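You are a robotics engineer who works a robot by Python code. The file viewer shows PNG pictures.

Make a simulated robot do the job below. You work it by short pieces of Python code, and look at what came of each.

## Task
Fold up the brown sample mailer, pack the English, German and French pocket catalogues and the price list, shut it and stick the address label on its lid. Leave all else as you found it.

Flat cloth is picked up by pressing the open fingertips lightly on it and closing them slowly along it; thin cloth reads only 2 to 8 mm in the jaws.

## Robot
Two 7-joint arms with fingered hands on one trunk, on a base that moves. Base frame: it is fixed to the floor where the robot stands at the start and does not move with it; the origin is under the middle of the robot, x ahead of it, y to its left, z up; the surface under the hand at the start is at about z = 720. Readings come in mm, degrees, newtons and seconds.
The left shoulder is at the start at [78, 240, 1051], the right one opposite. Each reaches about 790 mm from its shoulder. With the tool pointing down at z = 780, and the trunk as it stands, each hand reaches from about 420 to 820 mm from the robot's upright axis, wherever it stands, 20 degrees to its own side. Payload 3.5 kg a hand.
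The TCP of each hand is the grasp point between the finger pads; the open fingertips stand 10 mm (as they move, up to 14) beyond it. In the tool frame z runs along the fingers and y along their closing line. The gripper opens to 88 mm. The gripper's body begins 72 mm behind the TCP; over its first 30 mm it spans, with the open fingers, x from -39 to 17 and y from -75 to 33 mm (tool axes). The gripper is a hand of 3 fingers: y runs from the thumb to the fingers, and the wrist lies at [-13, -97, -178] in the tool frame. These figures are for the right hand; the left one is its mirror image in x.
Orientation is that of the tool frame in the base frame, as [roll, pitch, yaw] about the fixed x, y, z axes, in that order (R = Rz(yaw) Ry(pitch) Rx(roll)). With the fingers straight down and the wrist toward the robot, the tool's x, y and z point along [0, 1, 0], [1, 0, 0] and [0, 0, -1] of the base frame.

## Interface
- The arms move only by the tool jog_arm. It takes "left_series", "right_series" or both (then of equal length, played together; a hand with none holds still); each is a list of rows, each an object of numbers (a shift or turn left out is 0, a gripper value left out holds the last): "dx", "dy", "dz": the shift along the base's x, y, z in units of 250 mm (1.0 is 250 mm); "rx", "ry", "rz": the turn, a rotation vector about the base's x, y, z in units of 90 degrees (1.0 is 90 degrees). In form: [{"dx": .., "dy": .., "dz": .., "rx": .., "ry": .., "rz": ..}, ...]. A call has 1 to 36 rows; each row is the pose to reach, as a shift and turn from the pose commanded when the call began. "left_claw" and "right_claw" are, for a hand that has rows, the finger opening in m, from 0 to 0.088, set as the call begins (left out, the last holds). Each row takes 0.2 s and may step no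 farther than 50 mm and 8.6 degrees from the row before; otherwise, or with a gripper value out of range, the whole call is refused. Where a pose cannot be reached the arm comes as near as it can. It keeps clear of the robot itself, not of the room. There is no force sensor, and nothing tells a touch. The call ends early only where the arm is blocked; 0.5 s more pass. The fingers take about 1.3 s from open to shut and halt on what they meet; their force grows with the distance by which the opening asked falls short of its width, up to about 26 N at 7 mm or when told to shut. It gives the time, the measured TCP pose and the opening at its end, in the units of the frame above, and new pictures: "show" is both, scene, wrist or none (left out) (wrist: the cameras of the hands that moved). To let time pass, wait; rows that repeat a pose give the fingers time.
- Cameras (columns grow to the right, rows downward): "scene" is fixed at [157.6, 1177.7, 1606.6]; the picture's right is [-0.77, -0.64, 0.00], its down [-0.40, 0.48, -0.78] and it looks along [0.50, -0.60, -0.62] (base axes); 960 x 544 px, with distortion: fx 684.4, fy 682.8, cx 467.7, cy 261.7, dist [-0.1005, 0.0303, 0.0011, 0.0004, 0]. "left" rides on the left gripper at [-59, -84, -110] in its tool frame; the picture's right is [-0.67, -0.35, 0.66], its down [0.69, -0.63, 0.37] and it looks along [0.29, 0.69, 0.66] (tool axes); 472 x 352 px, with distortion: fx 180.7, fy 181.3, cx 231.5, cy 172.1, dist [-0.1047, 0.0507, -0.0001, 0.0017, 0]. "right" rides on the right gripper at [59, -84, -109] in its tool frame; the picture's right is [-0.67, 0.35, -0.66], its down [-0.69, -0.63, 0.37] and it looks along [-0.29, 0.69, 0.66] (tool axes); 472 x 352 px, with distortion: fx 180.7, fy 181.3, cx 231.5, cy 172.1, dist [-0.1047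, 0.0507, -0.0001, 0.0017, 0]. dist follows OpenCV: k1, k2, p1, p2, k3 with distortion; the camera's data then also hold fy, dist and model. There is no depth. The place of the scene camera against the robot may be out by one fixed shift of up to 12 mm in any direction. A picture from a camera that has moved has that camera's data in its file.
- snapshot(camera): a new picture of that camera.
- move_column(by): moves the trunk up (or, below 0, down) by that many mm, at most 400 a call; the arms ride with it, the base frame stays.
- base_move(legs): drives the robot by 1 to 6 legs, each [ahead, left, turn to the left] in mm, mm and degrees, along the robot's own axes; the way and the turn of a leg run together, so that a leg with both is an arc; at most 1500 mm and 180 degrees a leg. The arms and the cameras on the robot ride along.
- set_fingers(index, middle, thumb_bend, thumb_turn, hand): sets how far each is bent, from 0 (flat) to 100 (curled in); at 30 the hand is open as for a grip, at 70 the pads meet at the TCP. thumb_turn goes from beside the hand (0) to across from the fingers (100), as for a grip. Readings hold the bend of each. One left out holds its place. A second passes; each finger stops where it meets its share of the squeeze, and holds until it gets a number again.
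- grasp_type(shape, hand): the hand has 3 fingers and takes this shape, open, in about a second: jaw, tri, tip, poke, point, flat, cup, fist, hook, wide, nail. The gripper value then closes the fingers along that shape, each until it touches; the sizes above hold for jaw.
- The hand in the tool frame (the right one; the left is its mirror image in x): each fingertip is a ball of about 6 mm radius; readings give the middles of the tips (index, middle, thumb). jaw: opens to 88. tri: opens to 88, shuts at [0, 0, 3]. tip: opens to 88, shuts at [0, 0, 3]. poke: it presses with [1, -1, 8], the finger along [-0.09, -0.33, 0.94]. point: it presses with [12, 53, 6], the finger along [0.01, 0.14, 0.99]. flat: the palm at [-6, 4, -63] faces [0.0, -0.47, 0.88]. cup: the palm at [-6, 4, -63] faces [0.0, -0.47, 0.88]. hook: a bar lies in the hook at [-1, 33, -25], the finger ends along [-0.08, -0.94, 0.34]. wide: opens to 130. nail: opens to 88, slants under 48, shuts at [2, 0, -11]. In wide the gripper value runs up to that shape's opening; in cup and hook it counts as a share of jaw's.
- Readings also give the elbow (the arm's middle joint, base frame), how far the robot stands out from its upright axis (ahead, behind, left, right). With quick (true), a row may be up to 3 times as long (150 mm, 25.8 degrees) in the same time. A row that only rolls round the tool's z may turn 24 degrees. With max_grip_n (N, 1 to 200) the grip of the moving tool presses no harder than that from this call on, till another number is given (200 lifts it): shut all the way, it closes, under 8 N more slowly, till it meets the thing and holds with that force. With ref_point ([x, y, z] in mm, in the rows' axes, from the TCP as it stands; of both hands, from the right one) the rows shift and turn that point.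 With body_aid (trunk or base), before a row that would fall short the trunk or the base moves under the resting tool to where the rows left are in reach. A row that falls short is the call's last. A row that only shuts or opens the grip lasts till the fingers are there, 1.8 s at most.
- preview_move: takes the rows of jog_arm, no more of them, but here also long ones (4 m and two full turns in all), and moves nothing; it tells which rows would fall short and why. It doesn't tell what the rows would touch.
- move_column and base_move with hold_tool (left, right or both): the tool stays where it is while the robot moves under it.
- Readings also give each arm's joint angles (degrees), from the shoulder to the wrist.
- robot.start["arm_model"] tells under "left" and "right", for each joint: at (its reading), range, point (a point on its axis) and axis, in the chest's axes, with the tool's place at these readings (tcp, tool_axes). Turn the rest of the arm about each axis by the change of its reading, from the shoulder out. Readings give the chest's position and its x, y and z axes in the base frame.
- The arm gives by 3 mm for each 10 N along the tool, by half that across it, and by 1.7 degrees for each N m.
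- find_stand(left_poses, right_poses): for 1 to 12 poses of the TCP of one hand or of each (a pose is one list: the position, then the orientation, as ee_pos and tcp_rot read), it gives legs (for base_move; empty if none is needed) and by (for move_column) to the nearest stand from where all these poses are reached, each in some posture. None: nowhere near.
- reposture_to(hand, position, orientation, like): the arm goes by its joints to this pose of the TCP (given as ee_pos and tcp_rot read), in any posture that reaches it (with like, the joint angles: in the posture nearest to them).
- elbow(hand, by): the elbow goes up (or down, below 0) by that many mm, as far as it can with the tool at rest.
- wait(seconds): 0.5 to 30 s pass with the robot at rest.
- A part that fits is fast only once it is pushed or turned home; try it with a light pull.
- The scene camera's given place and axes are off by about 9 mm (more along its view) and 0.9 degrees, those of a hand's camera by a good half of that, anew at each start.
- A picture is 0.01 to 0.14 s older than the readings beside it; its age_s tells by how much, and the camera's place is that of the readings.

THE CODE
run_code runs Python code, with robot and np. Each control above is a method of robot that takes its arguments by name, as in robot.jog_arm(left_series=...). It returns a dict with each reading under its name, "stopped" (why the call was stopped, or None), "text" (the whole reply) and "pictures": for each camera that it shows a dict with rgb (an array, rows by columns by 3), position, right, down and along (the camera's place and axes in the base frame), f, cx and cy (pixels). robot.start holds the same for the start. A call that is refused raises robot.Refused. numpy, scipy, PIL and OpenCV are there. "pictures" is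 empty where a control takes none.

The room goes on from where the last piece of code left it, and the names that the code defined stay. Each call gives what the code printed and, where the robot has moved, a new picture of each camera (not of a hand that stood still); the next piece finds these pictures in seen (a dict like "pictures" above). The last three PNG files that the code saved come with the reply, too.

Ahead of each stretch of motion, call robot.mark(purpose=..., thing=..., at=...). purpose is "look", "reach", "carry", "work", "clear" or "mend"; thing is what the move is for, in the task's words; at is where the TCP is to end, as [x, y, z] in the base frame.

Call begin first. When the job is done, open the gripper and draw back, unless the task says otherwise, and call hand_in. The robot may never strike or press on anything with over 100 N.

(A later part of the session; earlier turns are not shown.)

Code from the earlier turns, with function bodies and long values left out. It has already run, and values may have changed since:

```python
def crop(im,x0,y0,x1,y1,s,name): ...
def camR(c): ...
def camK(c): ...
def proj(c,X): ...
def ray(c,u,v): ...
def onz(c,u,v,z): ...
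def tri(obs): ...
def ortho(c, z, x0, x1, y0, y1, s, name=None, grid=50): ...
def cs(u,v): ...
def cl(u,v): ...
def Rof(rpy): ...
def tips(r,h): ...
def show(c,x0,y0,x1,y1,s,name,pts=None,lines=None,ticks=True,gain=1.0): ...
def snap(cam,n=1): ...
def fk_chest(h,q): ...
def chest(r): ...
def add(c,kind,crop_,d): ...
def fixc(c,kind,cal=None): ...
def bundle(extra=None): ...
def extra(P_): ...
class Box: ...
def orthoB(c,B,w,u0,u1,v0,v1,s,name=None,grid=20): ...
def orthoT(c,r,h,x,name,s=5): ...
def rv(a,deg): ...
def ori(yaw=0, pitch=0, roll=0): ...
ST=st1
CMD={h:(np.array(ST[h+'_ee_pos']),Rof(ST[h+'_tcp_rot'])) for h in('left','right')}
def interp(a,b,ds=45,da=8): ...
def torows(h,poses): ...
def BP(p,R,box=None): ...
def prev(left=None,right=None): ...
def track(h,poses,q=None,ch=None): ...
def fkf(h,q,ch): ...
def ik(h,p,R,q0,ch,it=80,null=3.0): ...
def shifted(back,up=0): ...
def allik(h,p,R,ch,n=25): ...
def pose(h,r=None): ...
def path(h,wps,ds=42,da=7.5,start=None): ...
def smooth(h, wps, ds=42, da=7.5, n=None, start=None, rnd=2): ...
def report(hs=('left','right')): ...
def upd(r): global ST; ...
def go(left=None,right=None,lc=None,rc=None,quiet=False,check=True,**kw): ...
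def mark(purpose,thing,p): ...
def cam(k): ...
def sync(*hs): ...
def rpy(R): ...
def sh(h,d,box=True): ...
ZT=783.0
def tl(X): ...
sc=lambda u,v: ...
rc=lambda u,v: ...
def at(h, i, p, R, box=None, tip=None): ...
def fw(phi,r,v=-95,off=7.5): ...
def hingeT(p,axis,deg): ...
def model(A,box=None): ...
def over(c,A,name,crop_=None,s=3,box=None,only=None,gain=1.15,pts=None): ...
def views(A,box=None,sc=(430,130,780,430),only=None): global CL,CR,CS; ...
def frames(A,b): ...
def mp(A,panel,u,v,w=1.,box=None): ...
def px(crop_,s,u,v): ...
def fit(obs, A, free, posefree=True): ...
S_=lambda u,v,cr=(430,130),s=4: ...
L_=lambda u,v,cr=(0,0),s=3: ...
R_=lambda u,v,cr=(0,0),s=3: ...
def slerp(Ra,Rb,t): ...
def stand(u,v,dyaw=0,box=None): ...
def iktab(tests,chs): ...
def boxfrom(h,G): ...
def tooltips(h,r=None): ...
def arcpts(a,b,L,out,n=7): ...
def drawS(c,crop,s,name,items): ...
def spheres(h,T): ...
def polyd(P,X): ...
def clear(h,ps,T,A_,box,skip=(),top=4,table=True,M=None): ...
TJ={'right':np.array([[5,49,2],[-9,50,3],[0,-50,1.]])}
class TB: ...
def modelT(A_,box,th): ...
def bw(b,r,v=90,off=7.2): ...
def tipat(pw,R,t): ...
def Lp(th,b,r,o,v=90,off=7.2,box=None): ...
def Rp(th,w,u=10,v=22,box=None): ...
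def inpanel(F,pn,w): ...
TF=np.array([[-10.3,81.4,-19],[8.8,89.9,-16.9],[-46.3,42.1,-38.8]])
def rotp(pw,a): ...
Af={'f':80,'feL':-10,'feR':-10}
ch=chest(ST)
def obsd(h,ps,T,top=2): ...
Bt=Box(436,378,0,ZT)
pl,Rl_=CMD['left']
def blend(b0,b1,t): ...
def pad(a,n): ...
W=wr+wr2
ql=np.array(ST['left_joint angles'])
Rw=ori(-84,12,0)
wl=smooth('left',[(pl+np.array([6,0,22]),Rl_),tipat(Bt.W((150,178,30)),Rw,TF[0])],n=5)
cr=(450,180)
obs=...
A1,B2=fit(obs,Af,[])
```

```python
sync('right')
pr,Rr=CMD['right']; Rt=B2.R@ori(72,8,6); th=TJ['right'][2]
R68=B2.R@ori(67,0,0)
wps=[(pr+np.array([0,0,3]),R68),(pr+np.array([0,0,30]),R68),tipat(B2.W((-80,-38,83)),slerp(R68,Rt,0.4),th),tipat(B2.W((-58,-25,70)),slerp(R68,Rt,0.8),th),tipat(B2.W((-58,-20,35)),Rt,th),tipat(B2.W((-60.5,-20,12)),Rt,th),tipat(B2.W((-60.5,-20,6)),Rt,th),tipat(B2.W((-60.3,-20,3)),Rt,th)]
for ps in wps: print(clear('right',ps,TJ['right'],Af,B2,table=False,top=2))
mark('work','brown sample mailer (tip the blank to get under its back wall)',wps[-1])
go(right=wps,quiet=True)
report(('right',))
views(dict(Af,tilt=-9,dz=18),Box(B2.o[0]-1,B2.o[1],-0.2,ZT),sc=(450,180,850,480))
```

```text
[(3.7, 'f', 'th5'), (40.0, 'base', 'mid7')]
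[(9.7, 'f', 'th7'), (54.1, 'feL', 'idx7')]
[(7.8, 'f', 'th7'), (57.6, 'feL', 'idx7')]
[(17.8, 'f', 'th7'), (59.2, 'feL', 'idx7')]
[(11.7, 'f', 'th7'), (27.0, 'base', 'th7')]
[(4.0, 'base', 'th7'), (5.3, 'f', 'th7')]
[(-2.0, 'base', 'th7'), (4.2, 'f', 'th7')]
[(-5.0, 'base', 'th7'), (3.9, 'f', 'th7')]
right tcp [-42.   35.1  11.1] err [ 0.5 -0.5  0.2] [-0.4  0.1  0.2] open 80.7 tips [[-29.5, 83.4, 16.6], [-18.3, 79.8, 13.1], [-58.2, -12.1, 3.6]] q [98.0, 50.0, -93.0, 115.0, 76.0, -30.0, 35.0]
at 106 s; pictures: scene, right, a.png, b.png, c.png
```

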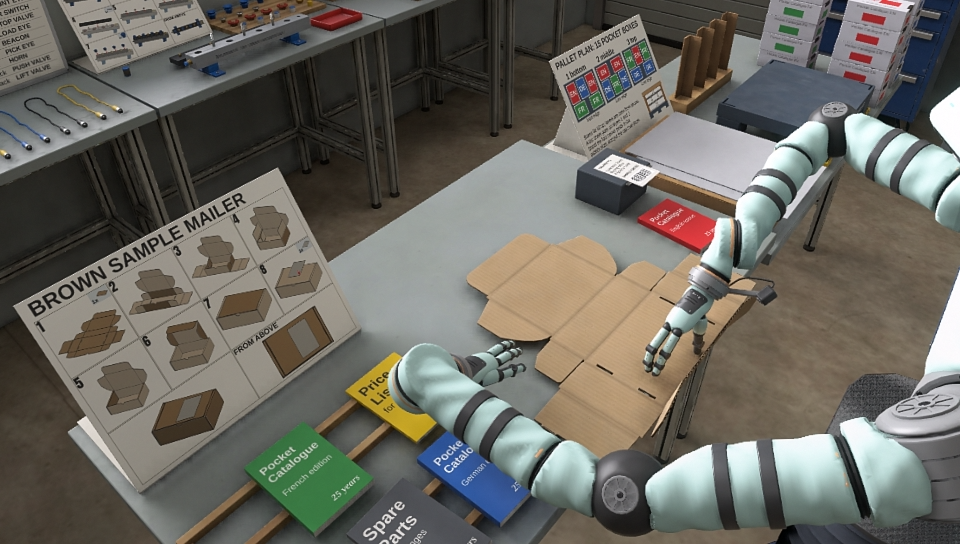

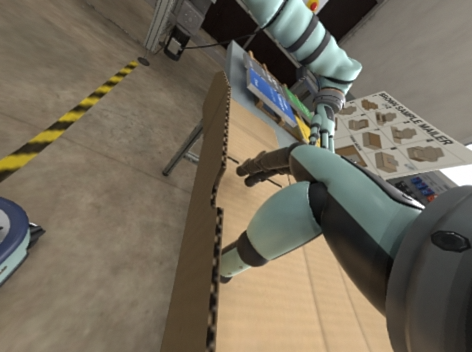

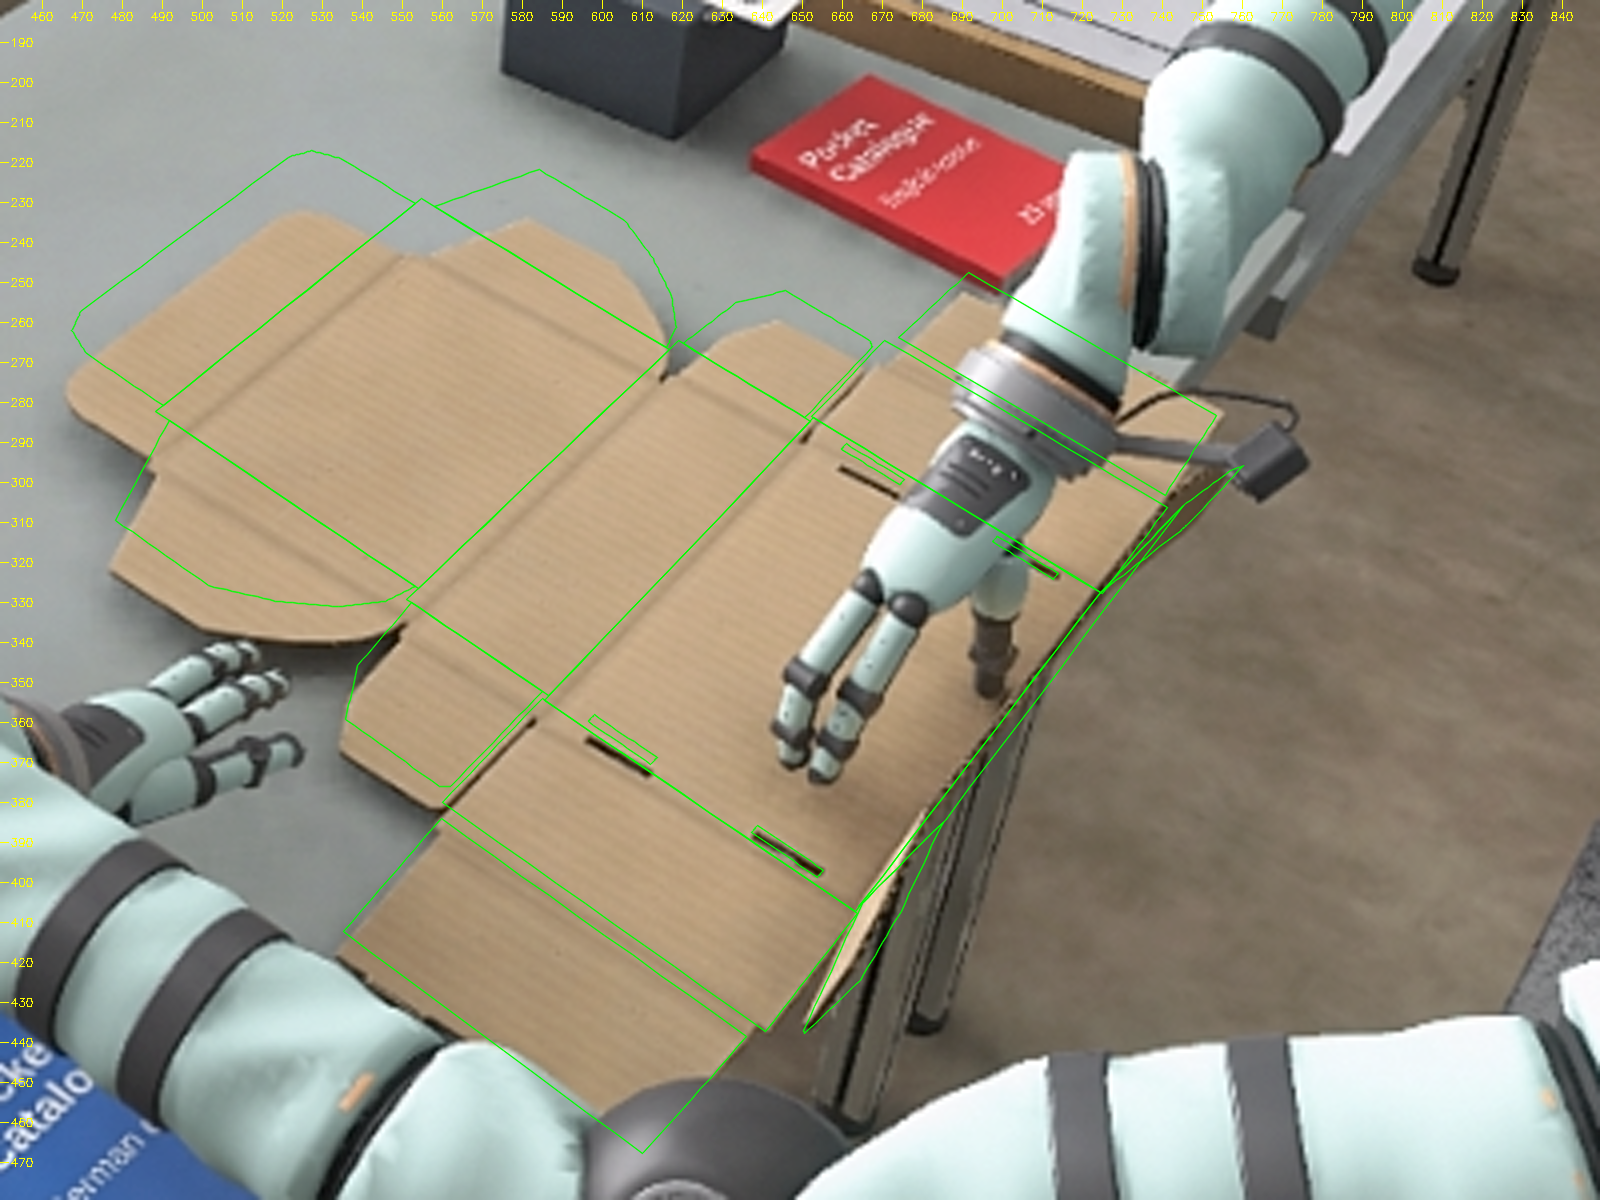

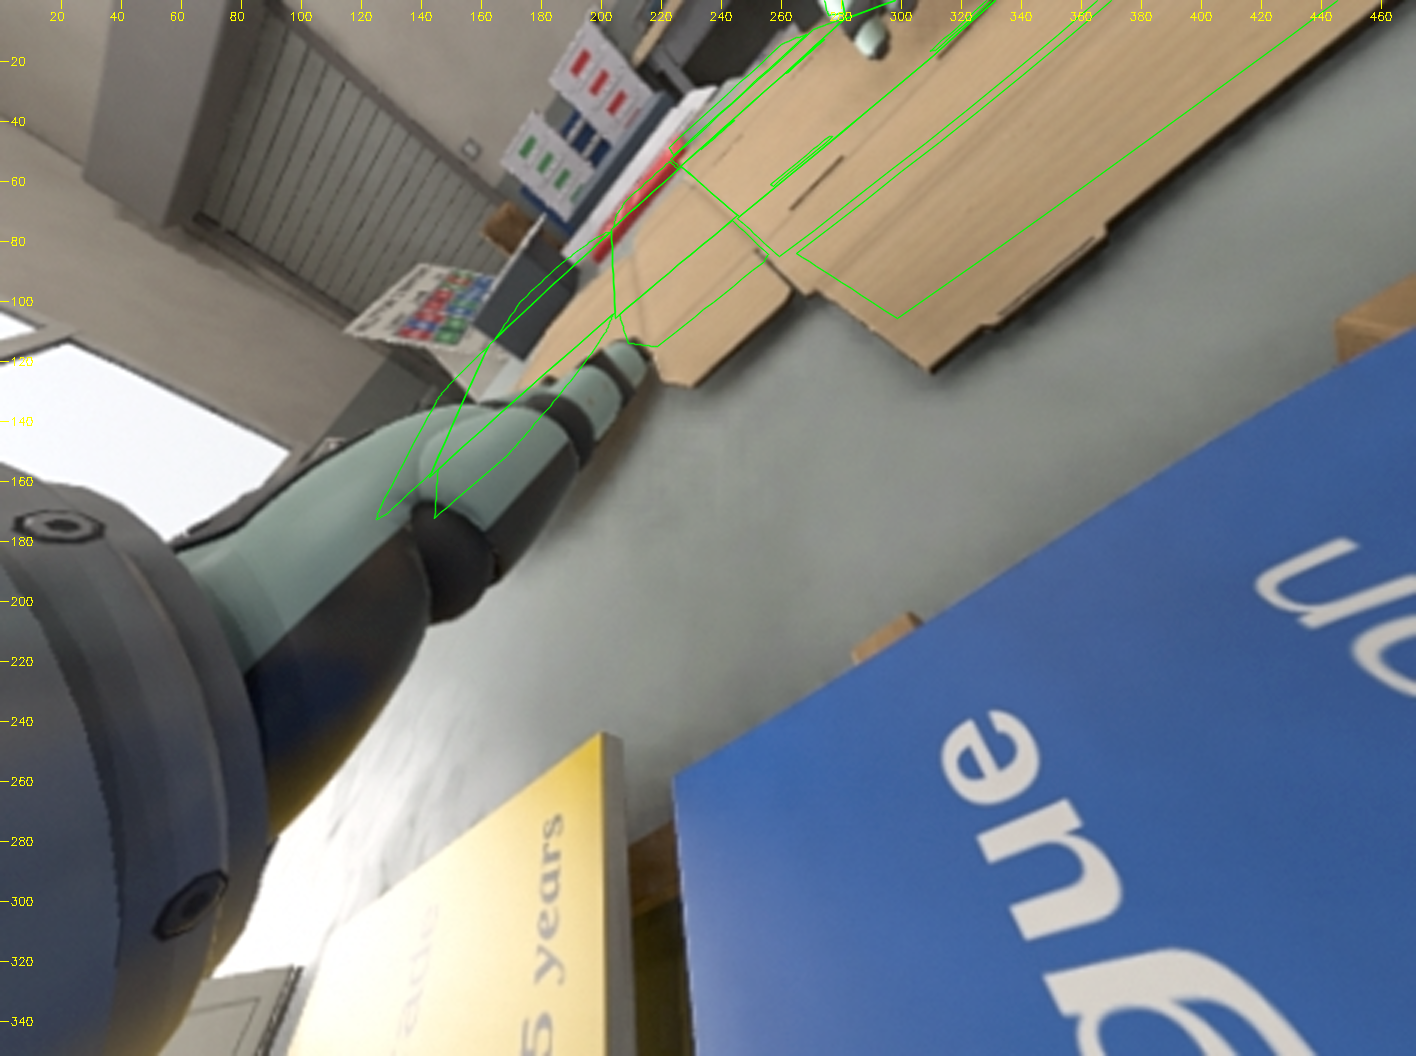

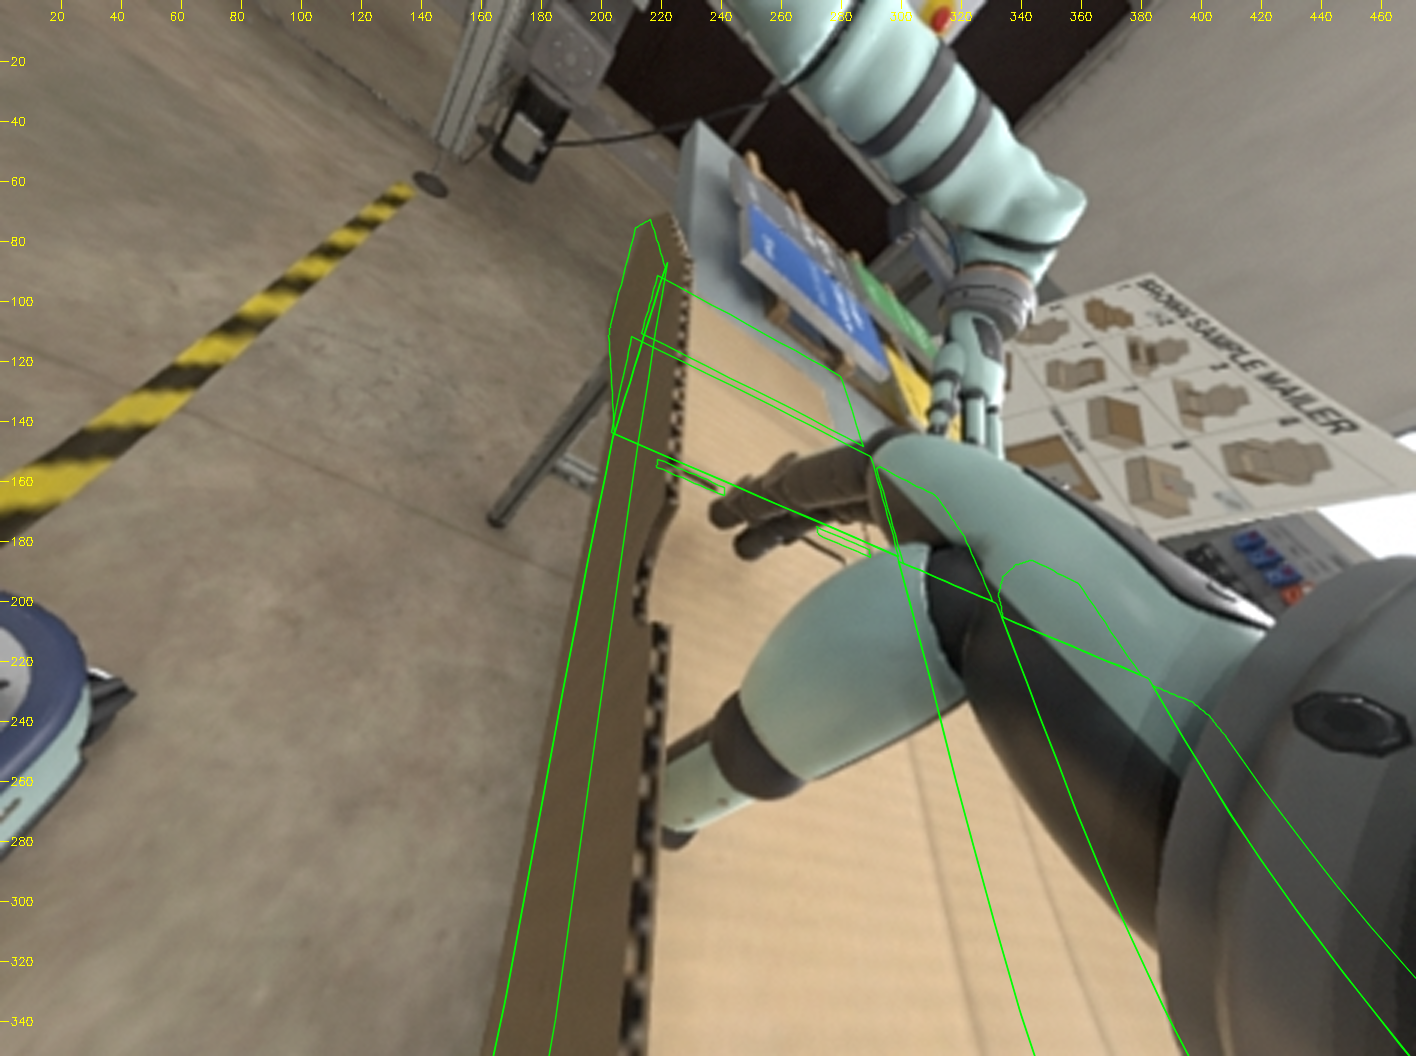

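```python
Rt=B2.R@ori(72,13,6)
w=smooth('right',[tipat(B2.W((-60.3,-20,0)),Rt,th)],n=2)
go(right=w,quiet=True)
report(('right',))
views(dict(Af,tilt=-10,dz=20),Box(B2.o[0]-1,B2.o[1],-0.2,ZT),sc=(450,180,850,480))
```

```text
right tcp [-42.7  32.6  14.1] err [-0.4 -2.1  1.9] [-0.9  0.1  0.2] open 75.0 tips [[-30.0, 80.2, 23.4], [-18.6, 76.8, 20.0], [-58.9, -11.3, 4.0]] q [93.0, 52.0, -90.0, 117.0, 69.0, -28.0, 37.0]
at 109 s; pictures: scene, right, a.png, b.png, c.png
```

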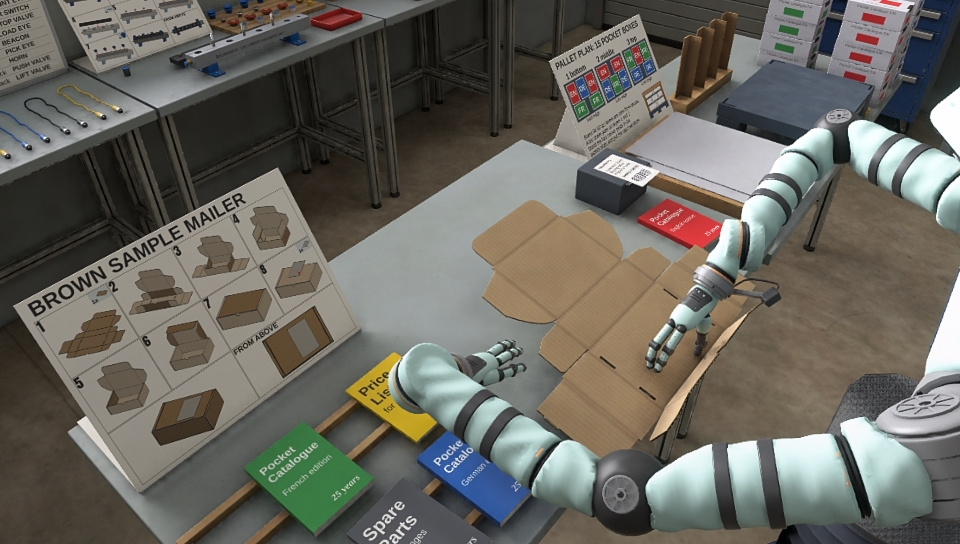

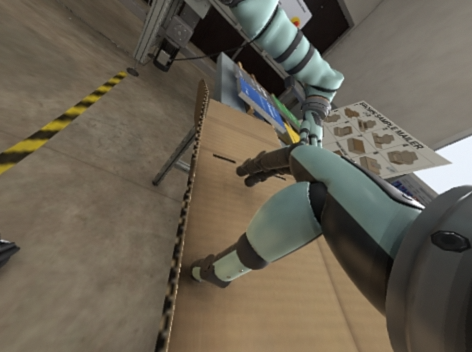

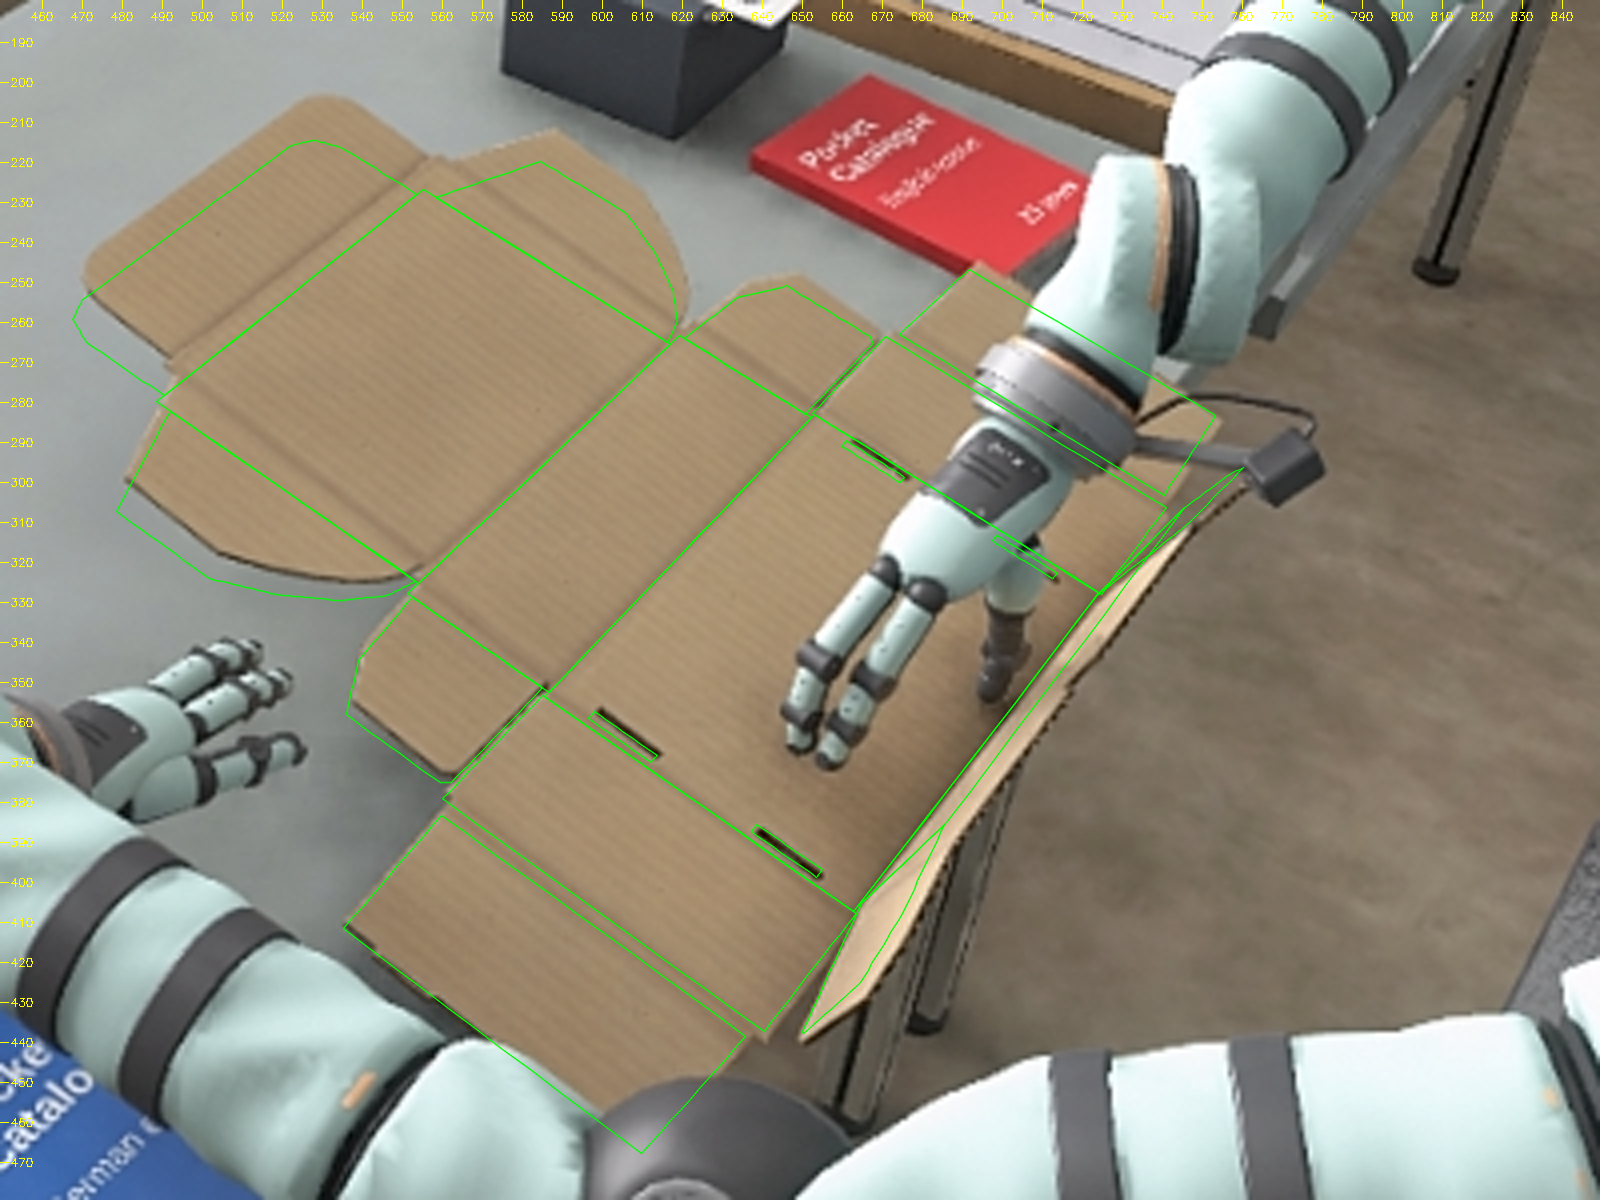

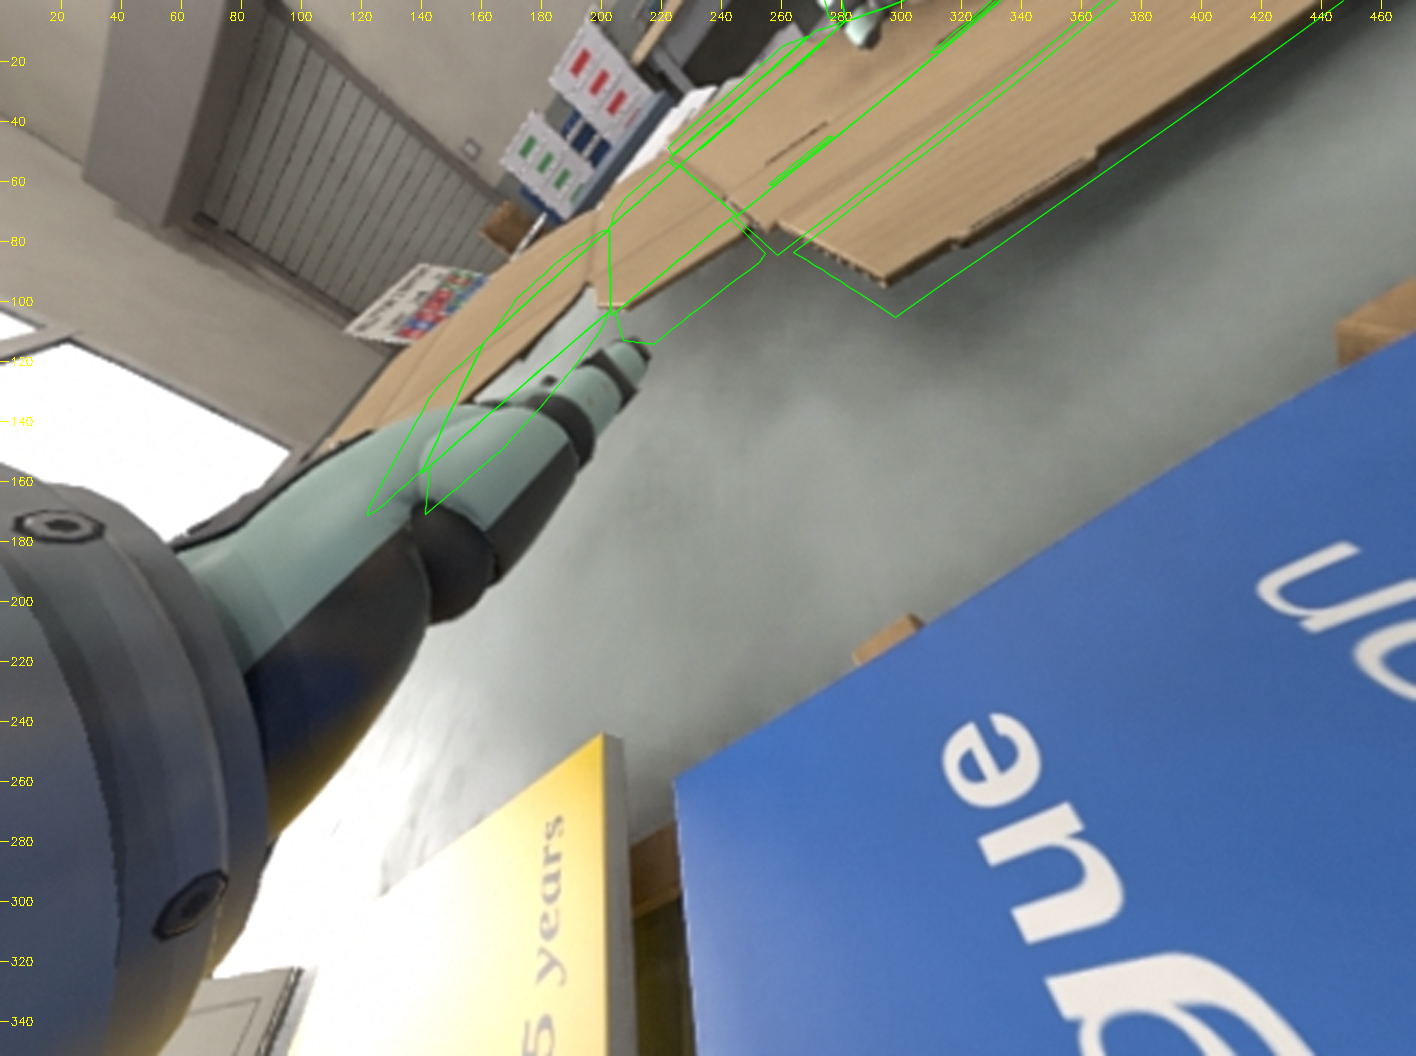

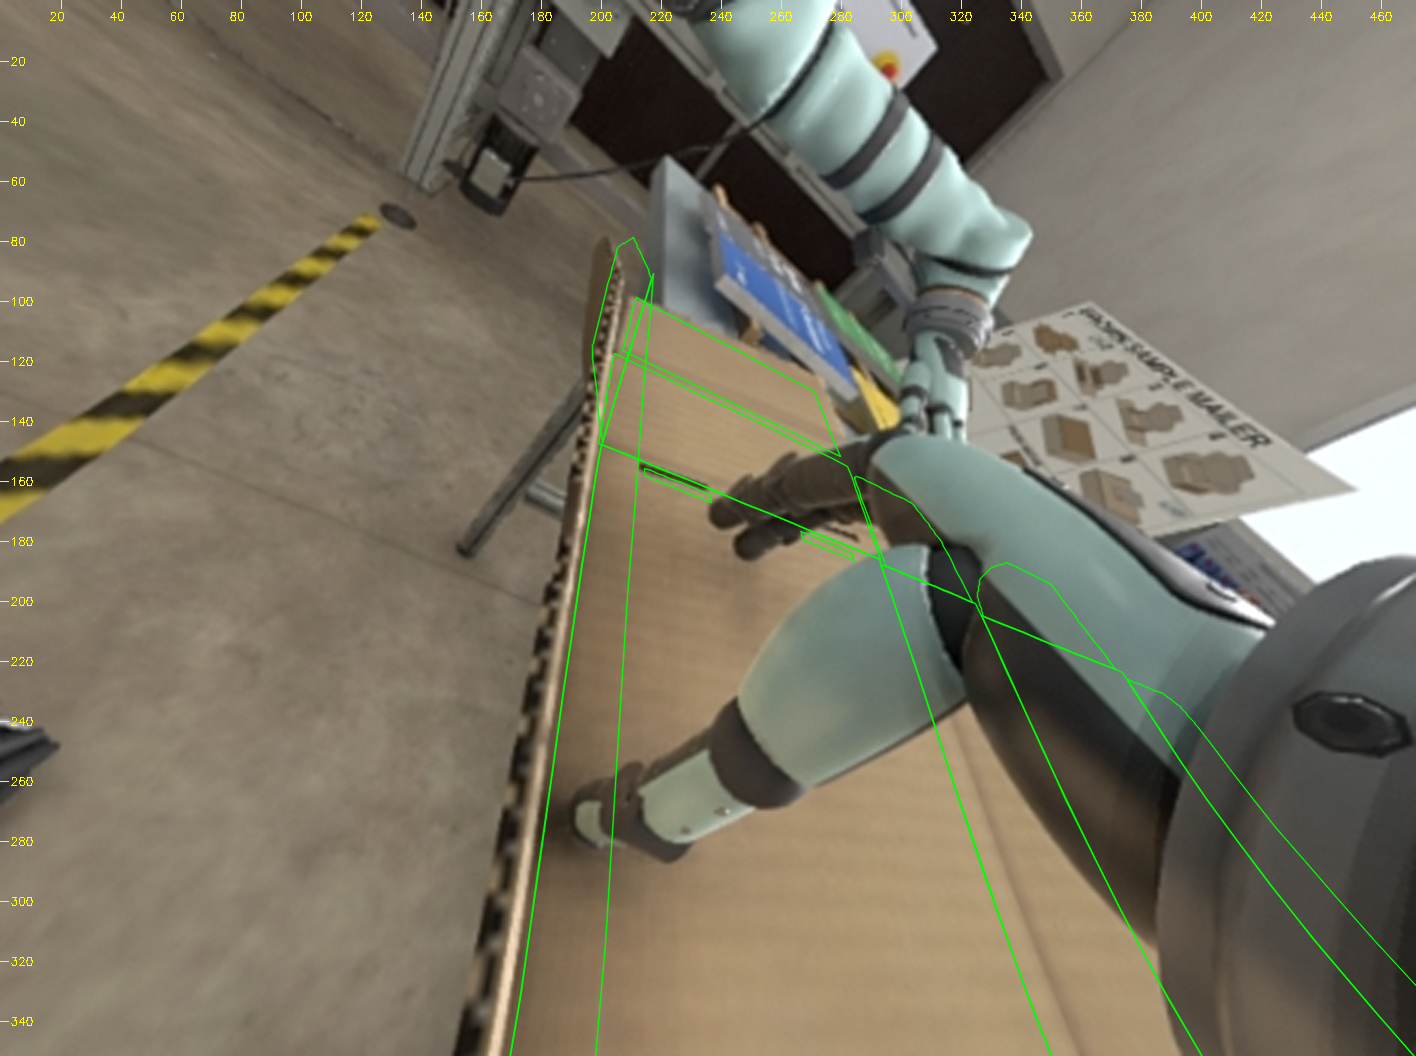

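```python
mark('reach','brown sample mailer (under the back wall and lid)',B2.W((155,160,-15)))
r=robot.set_fingers(hand='left',thumb_bend=75); upd(r)
print(r['left_bend'],r['left_fingertips'],r['stopped'])
report()
views(dict(Af,tilt=-17,dz=34),Box(B2.o[0]-4,B2.o[1],-0.2,ZT),sc=(430,180,830,480))
```

```text
[0.0, 0.0, 79.0, 9.0] [[-9.1, 81.0, -21.5], [8.8, 89.9, -16.9], [-53.5, 34.7, -43.0]] None
left tcp [155.2 264.9  -3.9] err [-0.1 -0.4  1.6] [ 0.  -0.1 -0.1] open 51.6 tips [[153.8, 189.6, 34.0], [172.6, 181.8, 31.3], [104.5, 234.5, 45.3]] q [66.0, 42.0, -20.0, 45.0, 130.0, -106.0, -50.0]
right tcp [-43.   33.1  14.2] err [-0.7 -1.6  2. ] [-0.8  0.2  0.1] open 75.0 tips [[-30.1, 80.6, 23.6], [-18.8, 77.2, 20.2], [-59.3, -10.8, 4.0]] q [93.0, 52.0, -90.0, 117.0, 69.0, -27.0, 37.0]
at 111 s; pictures: scene, left, a.png, b.png, c.png
```

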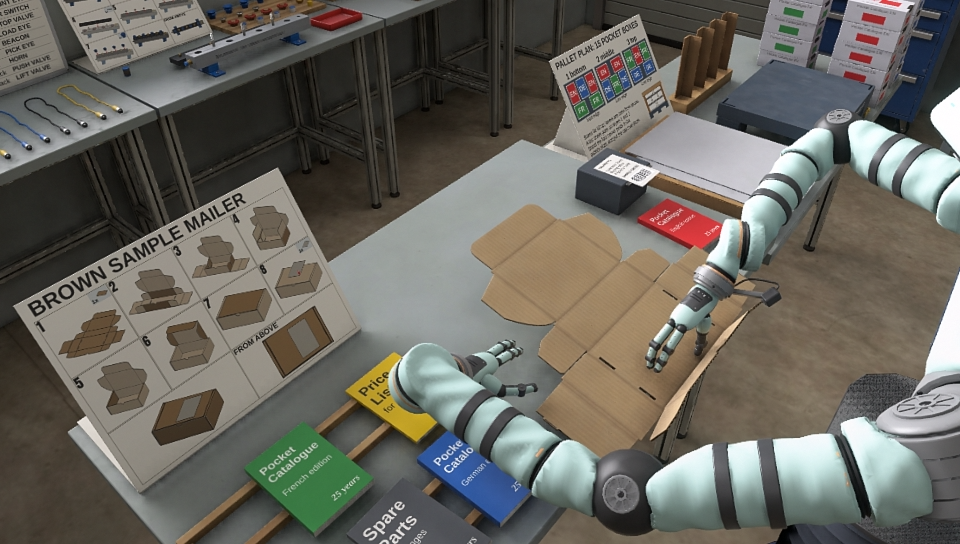

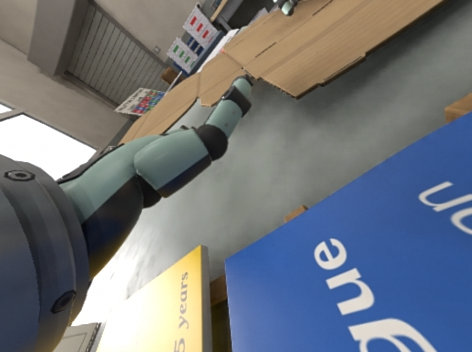

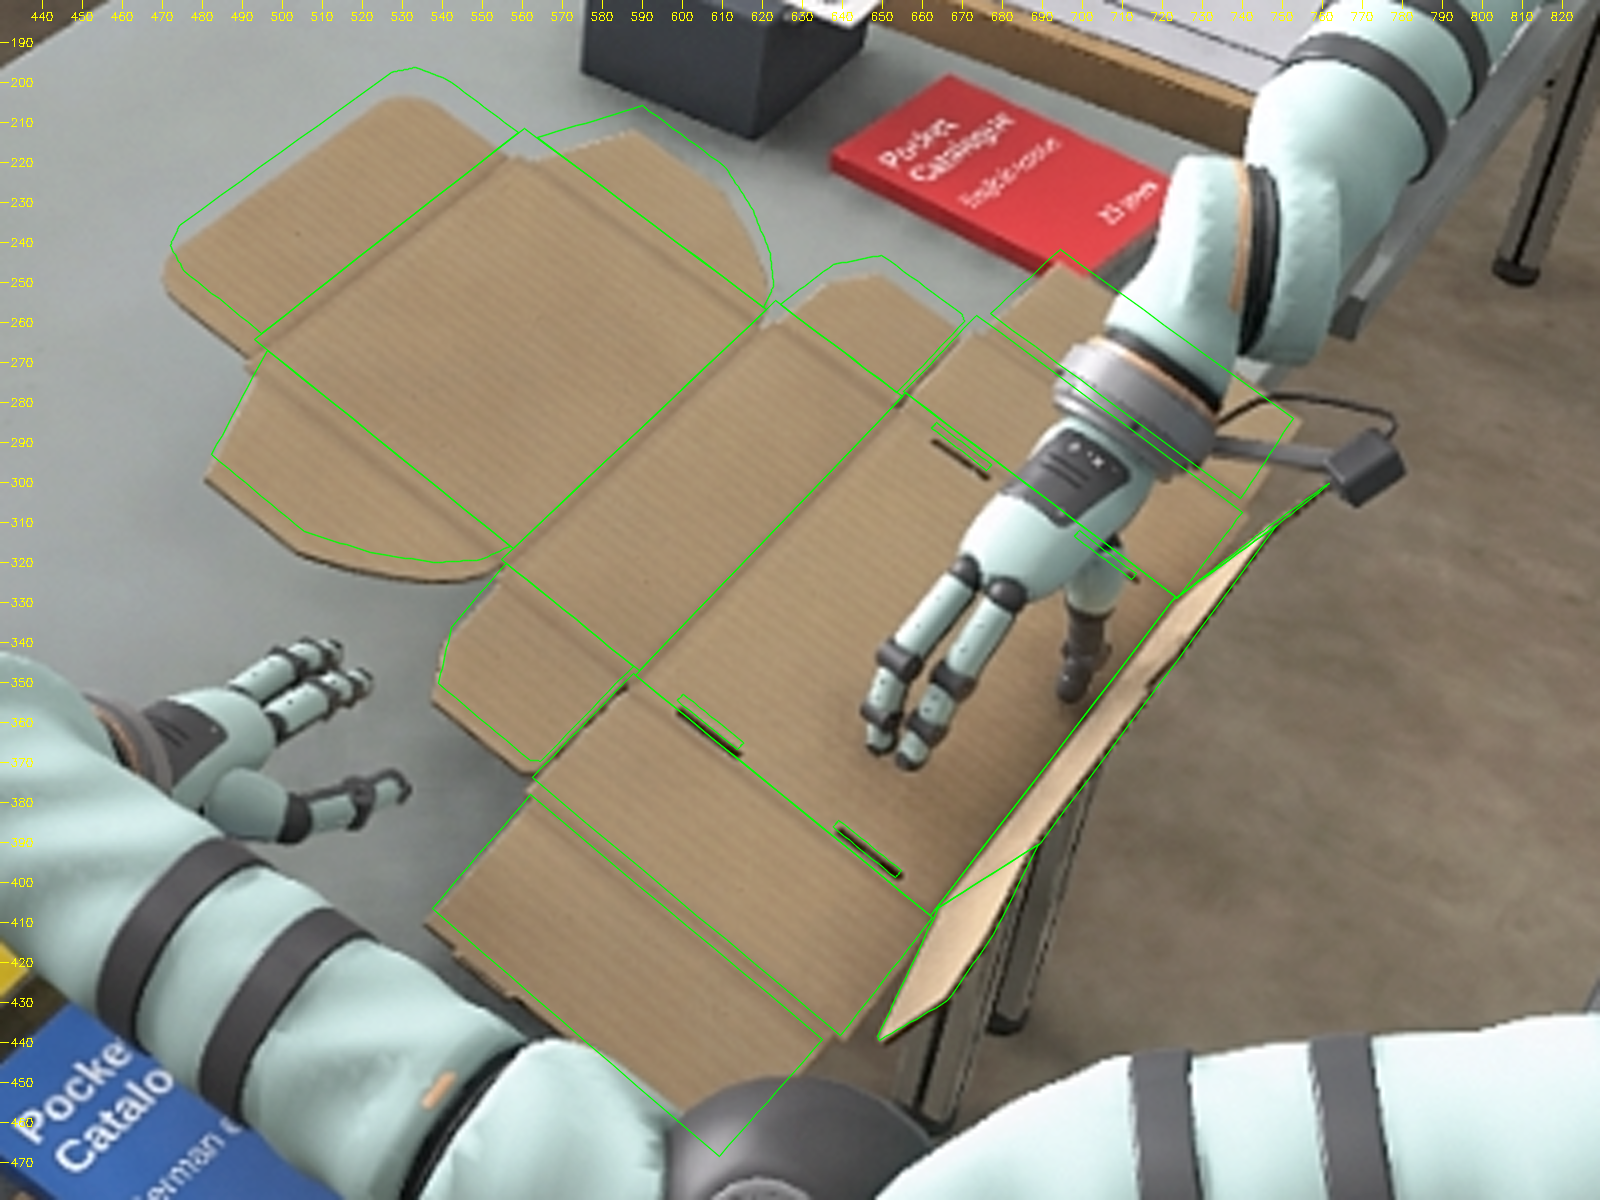

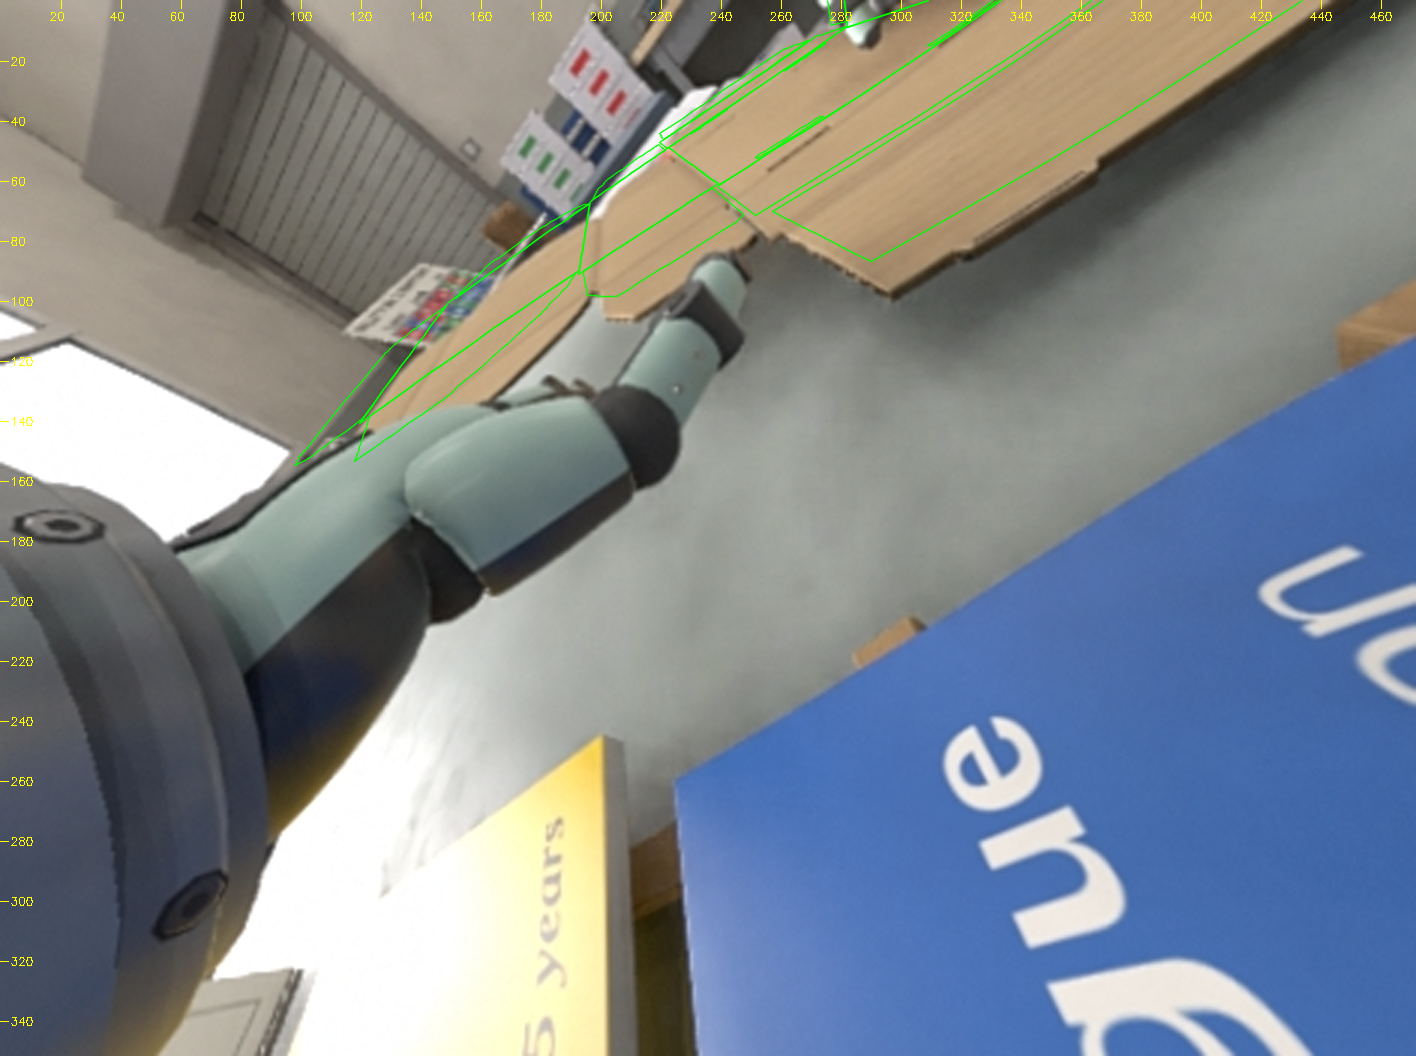

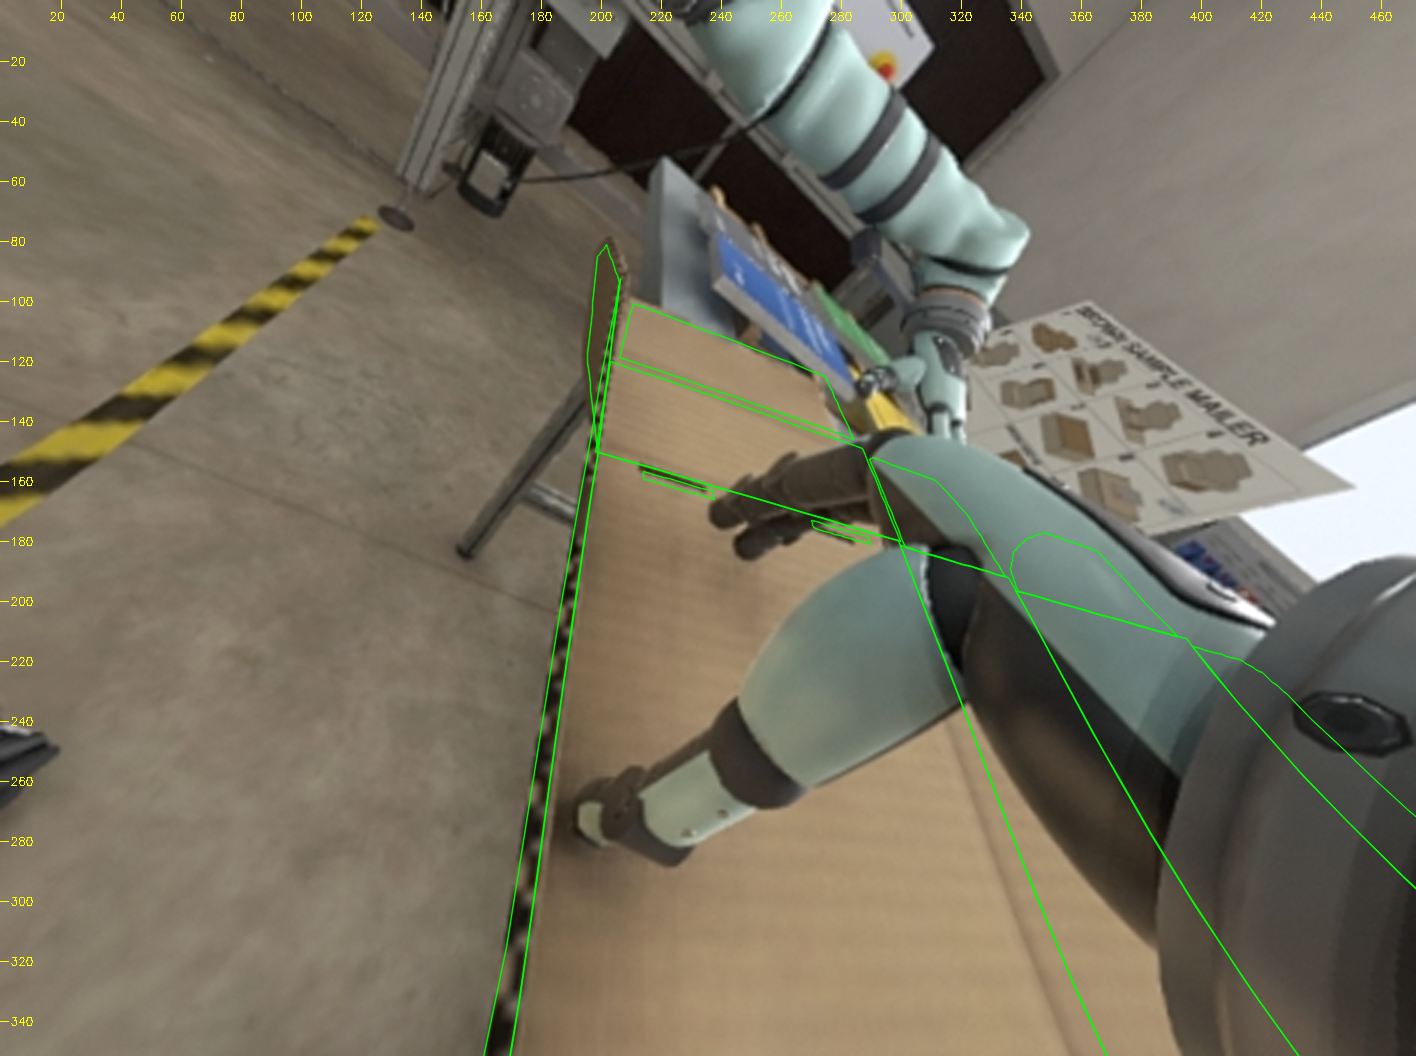

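```python
cr=(430,180)
pl,Rl_=pose('left')
def tri2(a,b):
    Am=np.zeros((3,3)); bb=np.zeros(3)
    for c,uv in (a,b):
        o=np.array(c['position'],float); d=np.array(onz(c,uv[0],uv[1],500))-o; d/=np.linalg.norm(d)
        if d@np.array(c['along'])<0: d=-d
        Pm=np.eye(3)-np.outer(d,d); Am+=Pm; bb+=Pm@o
    return np.linalg.solve(Am,bb)
for nm,s,l in [('mcp',(297,818),(640,432)),('ip',(362,795),(705,315)),('tip',(398,788),(720,278)),('thenar',(240,800),(520,490))]:
    print(nm,((tri2(S_(*s,cr),L_(*l))-pl)@Rl_).round(1))
obs=[(*S_(678,709,cr),'base',(52.5,104)),(*S_(741,755,cr),'base',(23,104)),(*S_(836,828,cr),'base',(-23,104)),(*S_(901,877,cr),'base',(-52.5,104)),
(*S_(932,440,cr),'base',(52.5,-104)),(*S_(990,477,cr),'base',(23,-104)),(*L_(767,171),'base',(52.5,104)),(*L_(830,128),'base',(23,104)),(*L_(891,296),'iL',(68,252.5)),(*S_(505,567,cr),'lid',(140.5,101)),(*L_(593,299),'lid',(140.5,101)),(*S_(248,368,cr),'lid',(278.5,97))]
A1,B1=fit(obs,dict(Af,tilt=-14,dz=28,roll=0,b=0),['tilt','dz','roll','b'])
for pn,p in [('base',(0,0)),('base',(71,110)),('b',(140.5,107)),('beL',(120,174)),('lfL',(158,130))]: print(pn,p,B2.L(mp(A1,pn,*p,box=B1)).round(1), B2.L(TB(B2,14.2).W((*p,1))).round(1))
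```

```text
mcp [-35.3   5.6 -49.1]
ip [-56.6  22.4 -49.1]
tip [-65.2  32.2 -46.8]
thenar [-19.4  -6.9 -68.3]
shift [-2.   9.1 -0.3] pose [431.  376.1 783. ] -0.3 {'tilt': np.float64(-13.2), 'dz': np.float64(25.1), 'roll': np.float64(0.1), 'b': np.float64(0.7)} res [0.2 0.7 0.6 0.1 1.  0.8 0.2 0.5 2.7 1.6 4.1 1. ]
base (0, 0) [-2.1  0.3 10. ] [-1.6 -0.  11.7]
base (71, 110) [ 67.3 110.1  26. ] [ 67.2 110.   29.2]
b (140.5, 107) [134.8 107.   42.8] [134.6 107.   46.2]
beL (120, 174) [115.  174.   37.7] [114.7 174.   41.3]
lfL (158, 130) [151.8 130.   46.9] [151.6 130.   50.5]
at 111 s; pictures: none, as the robot has not moved
```

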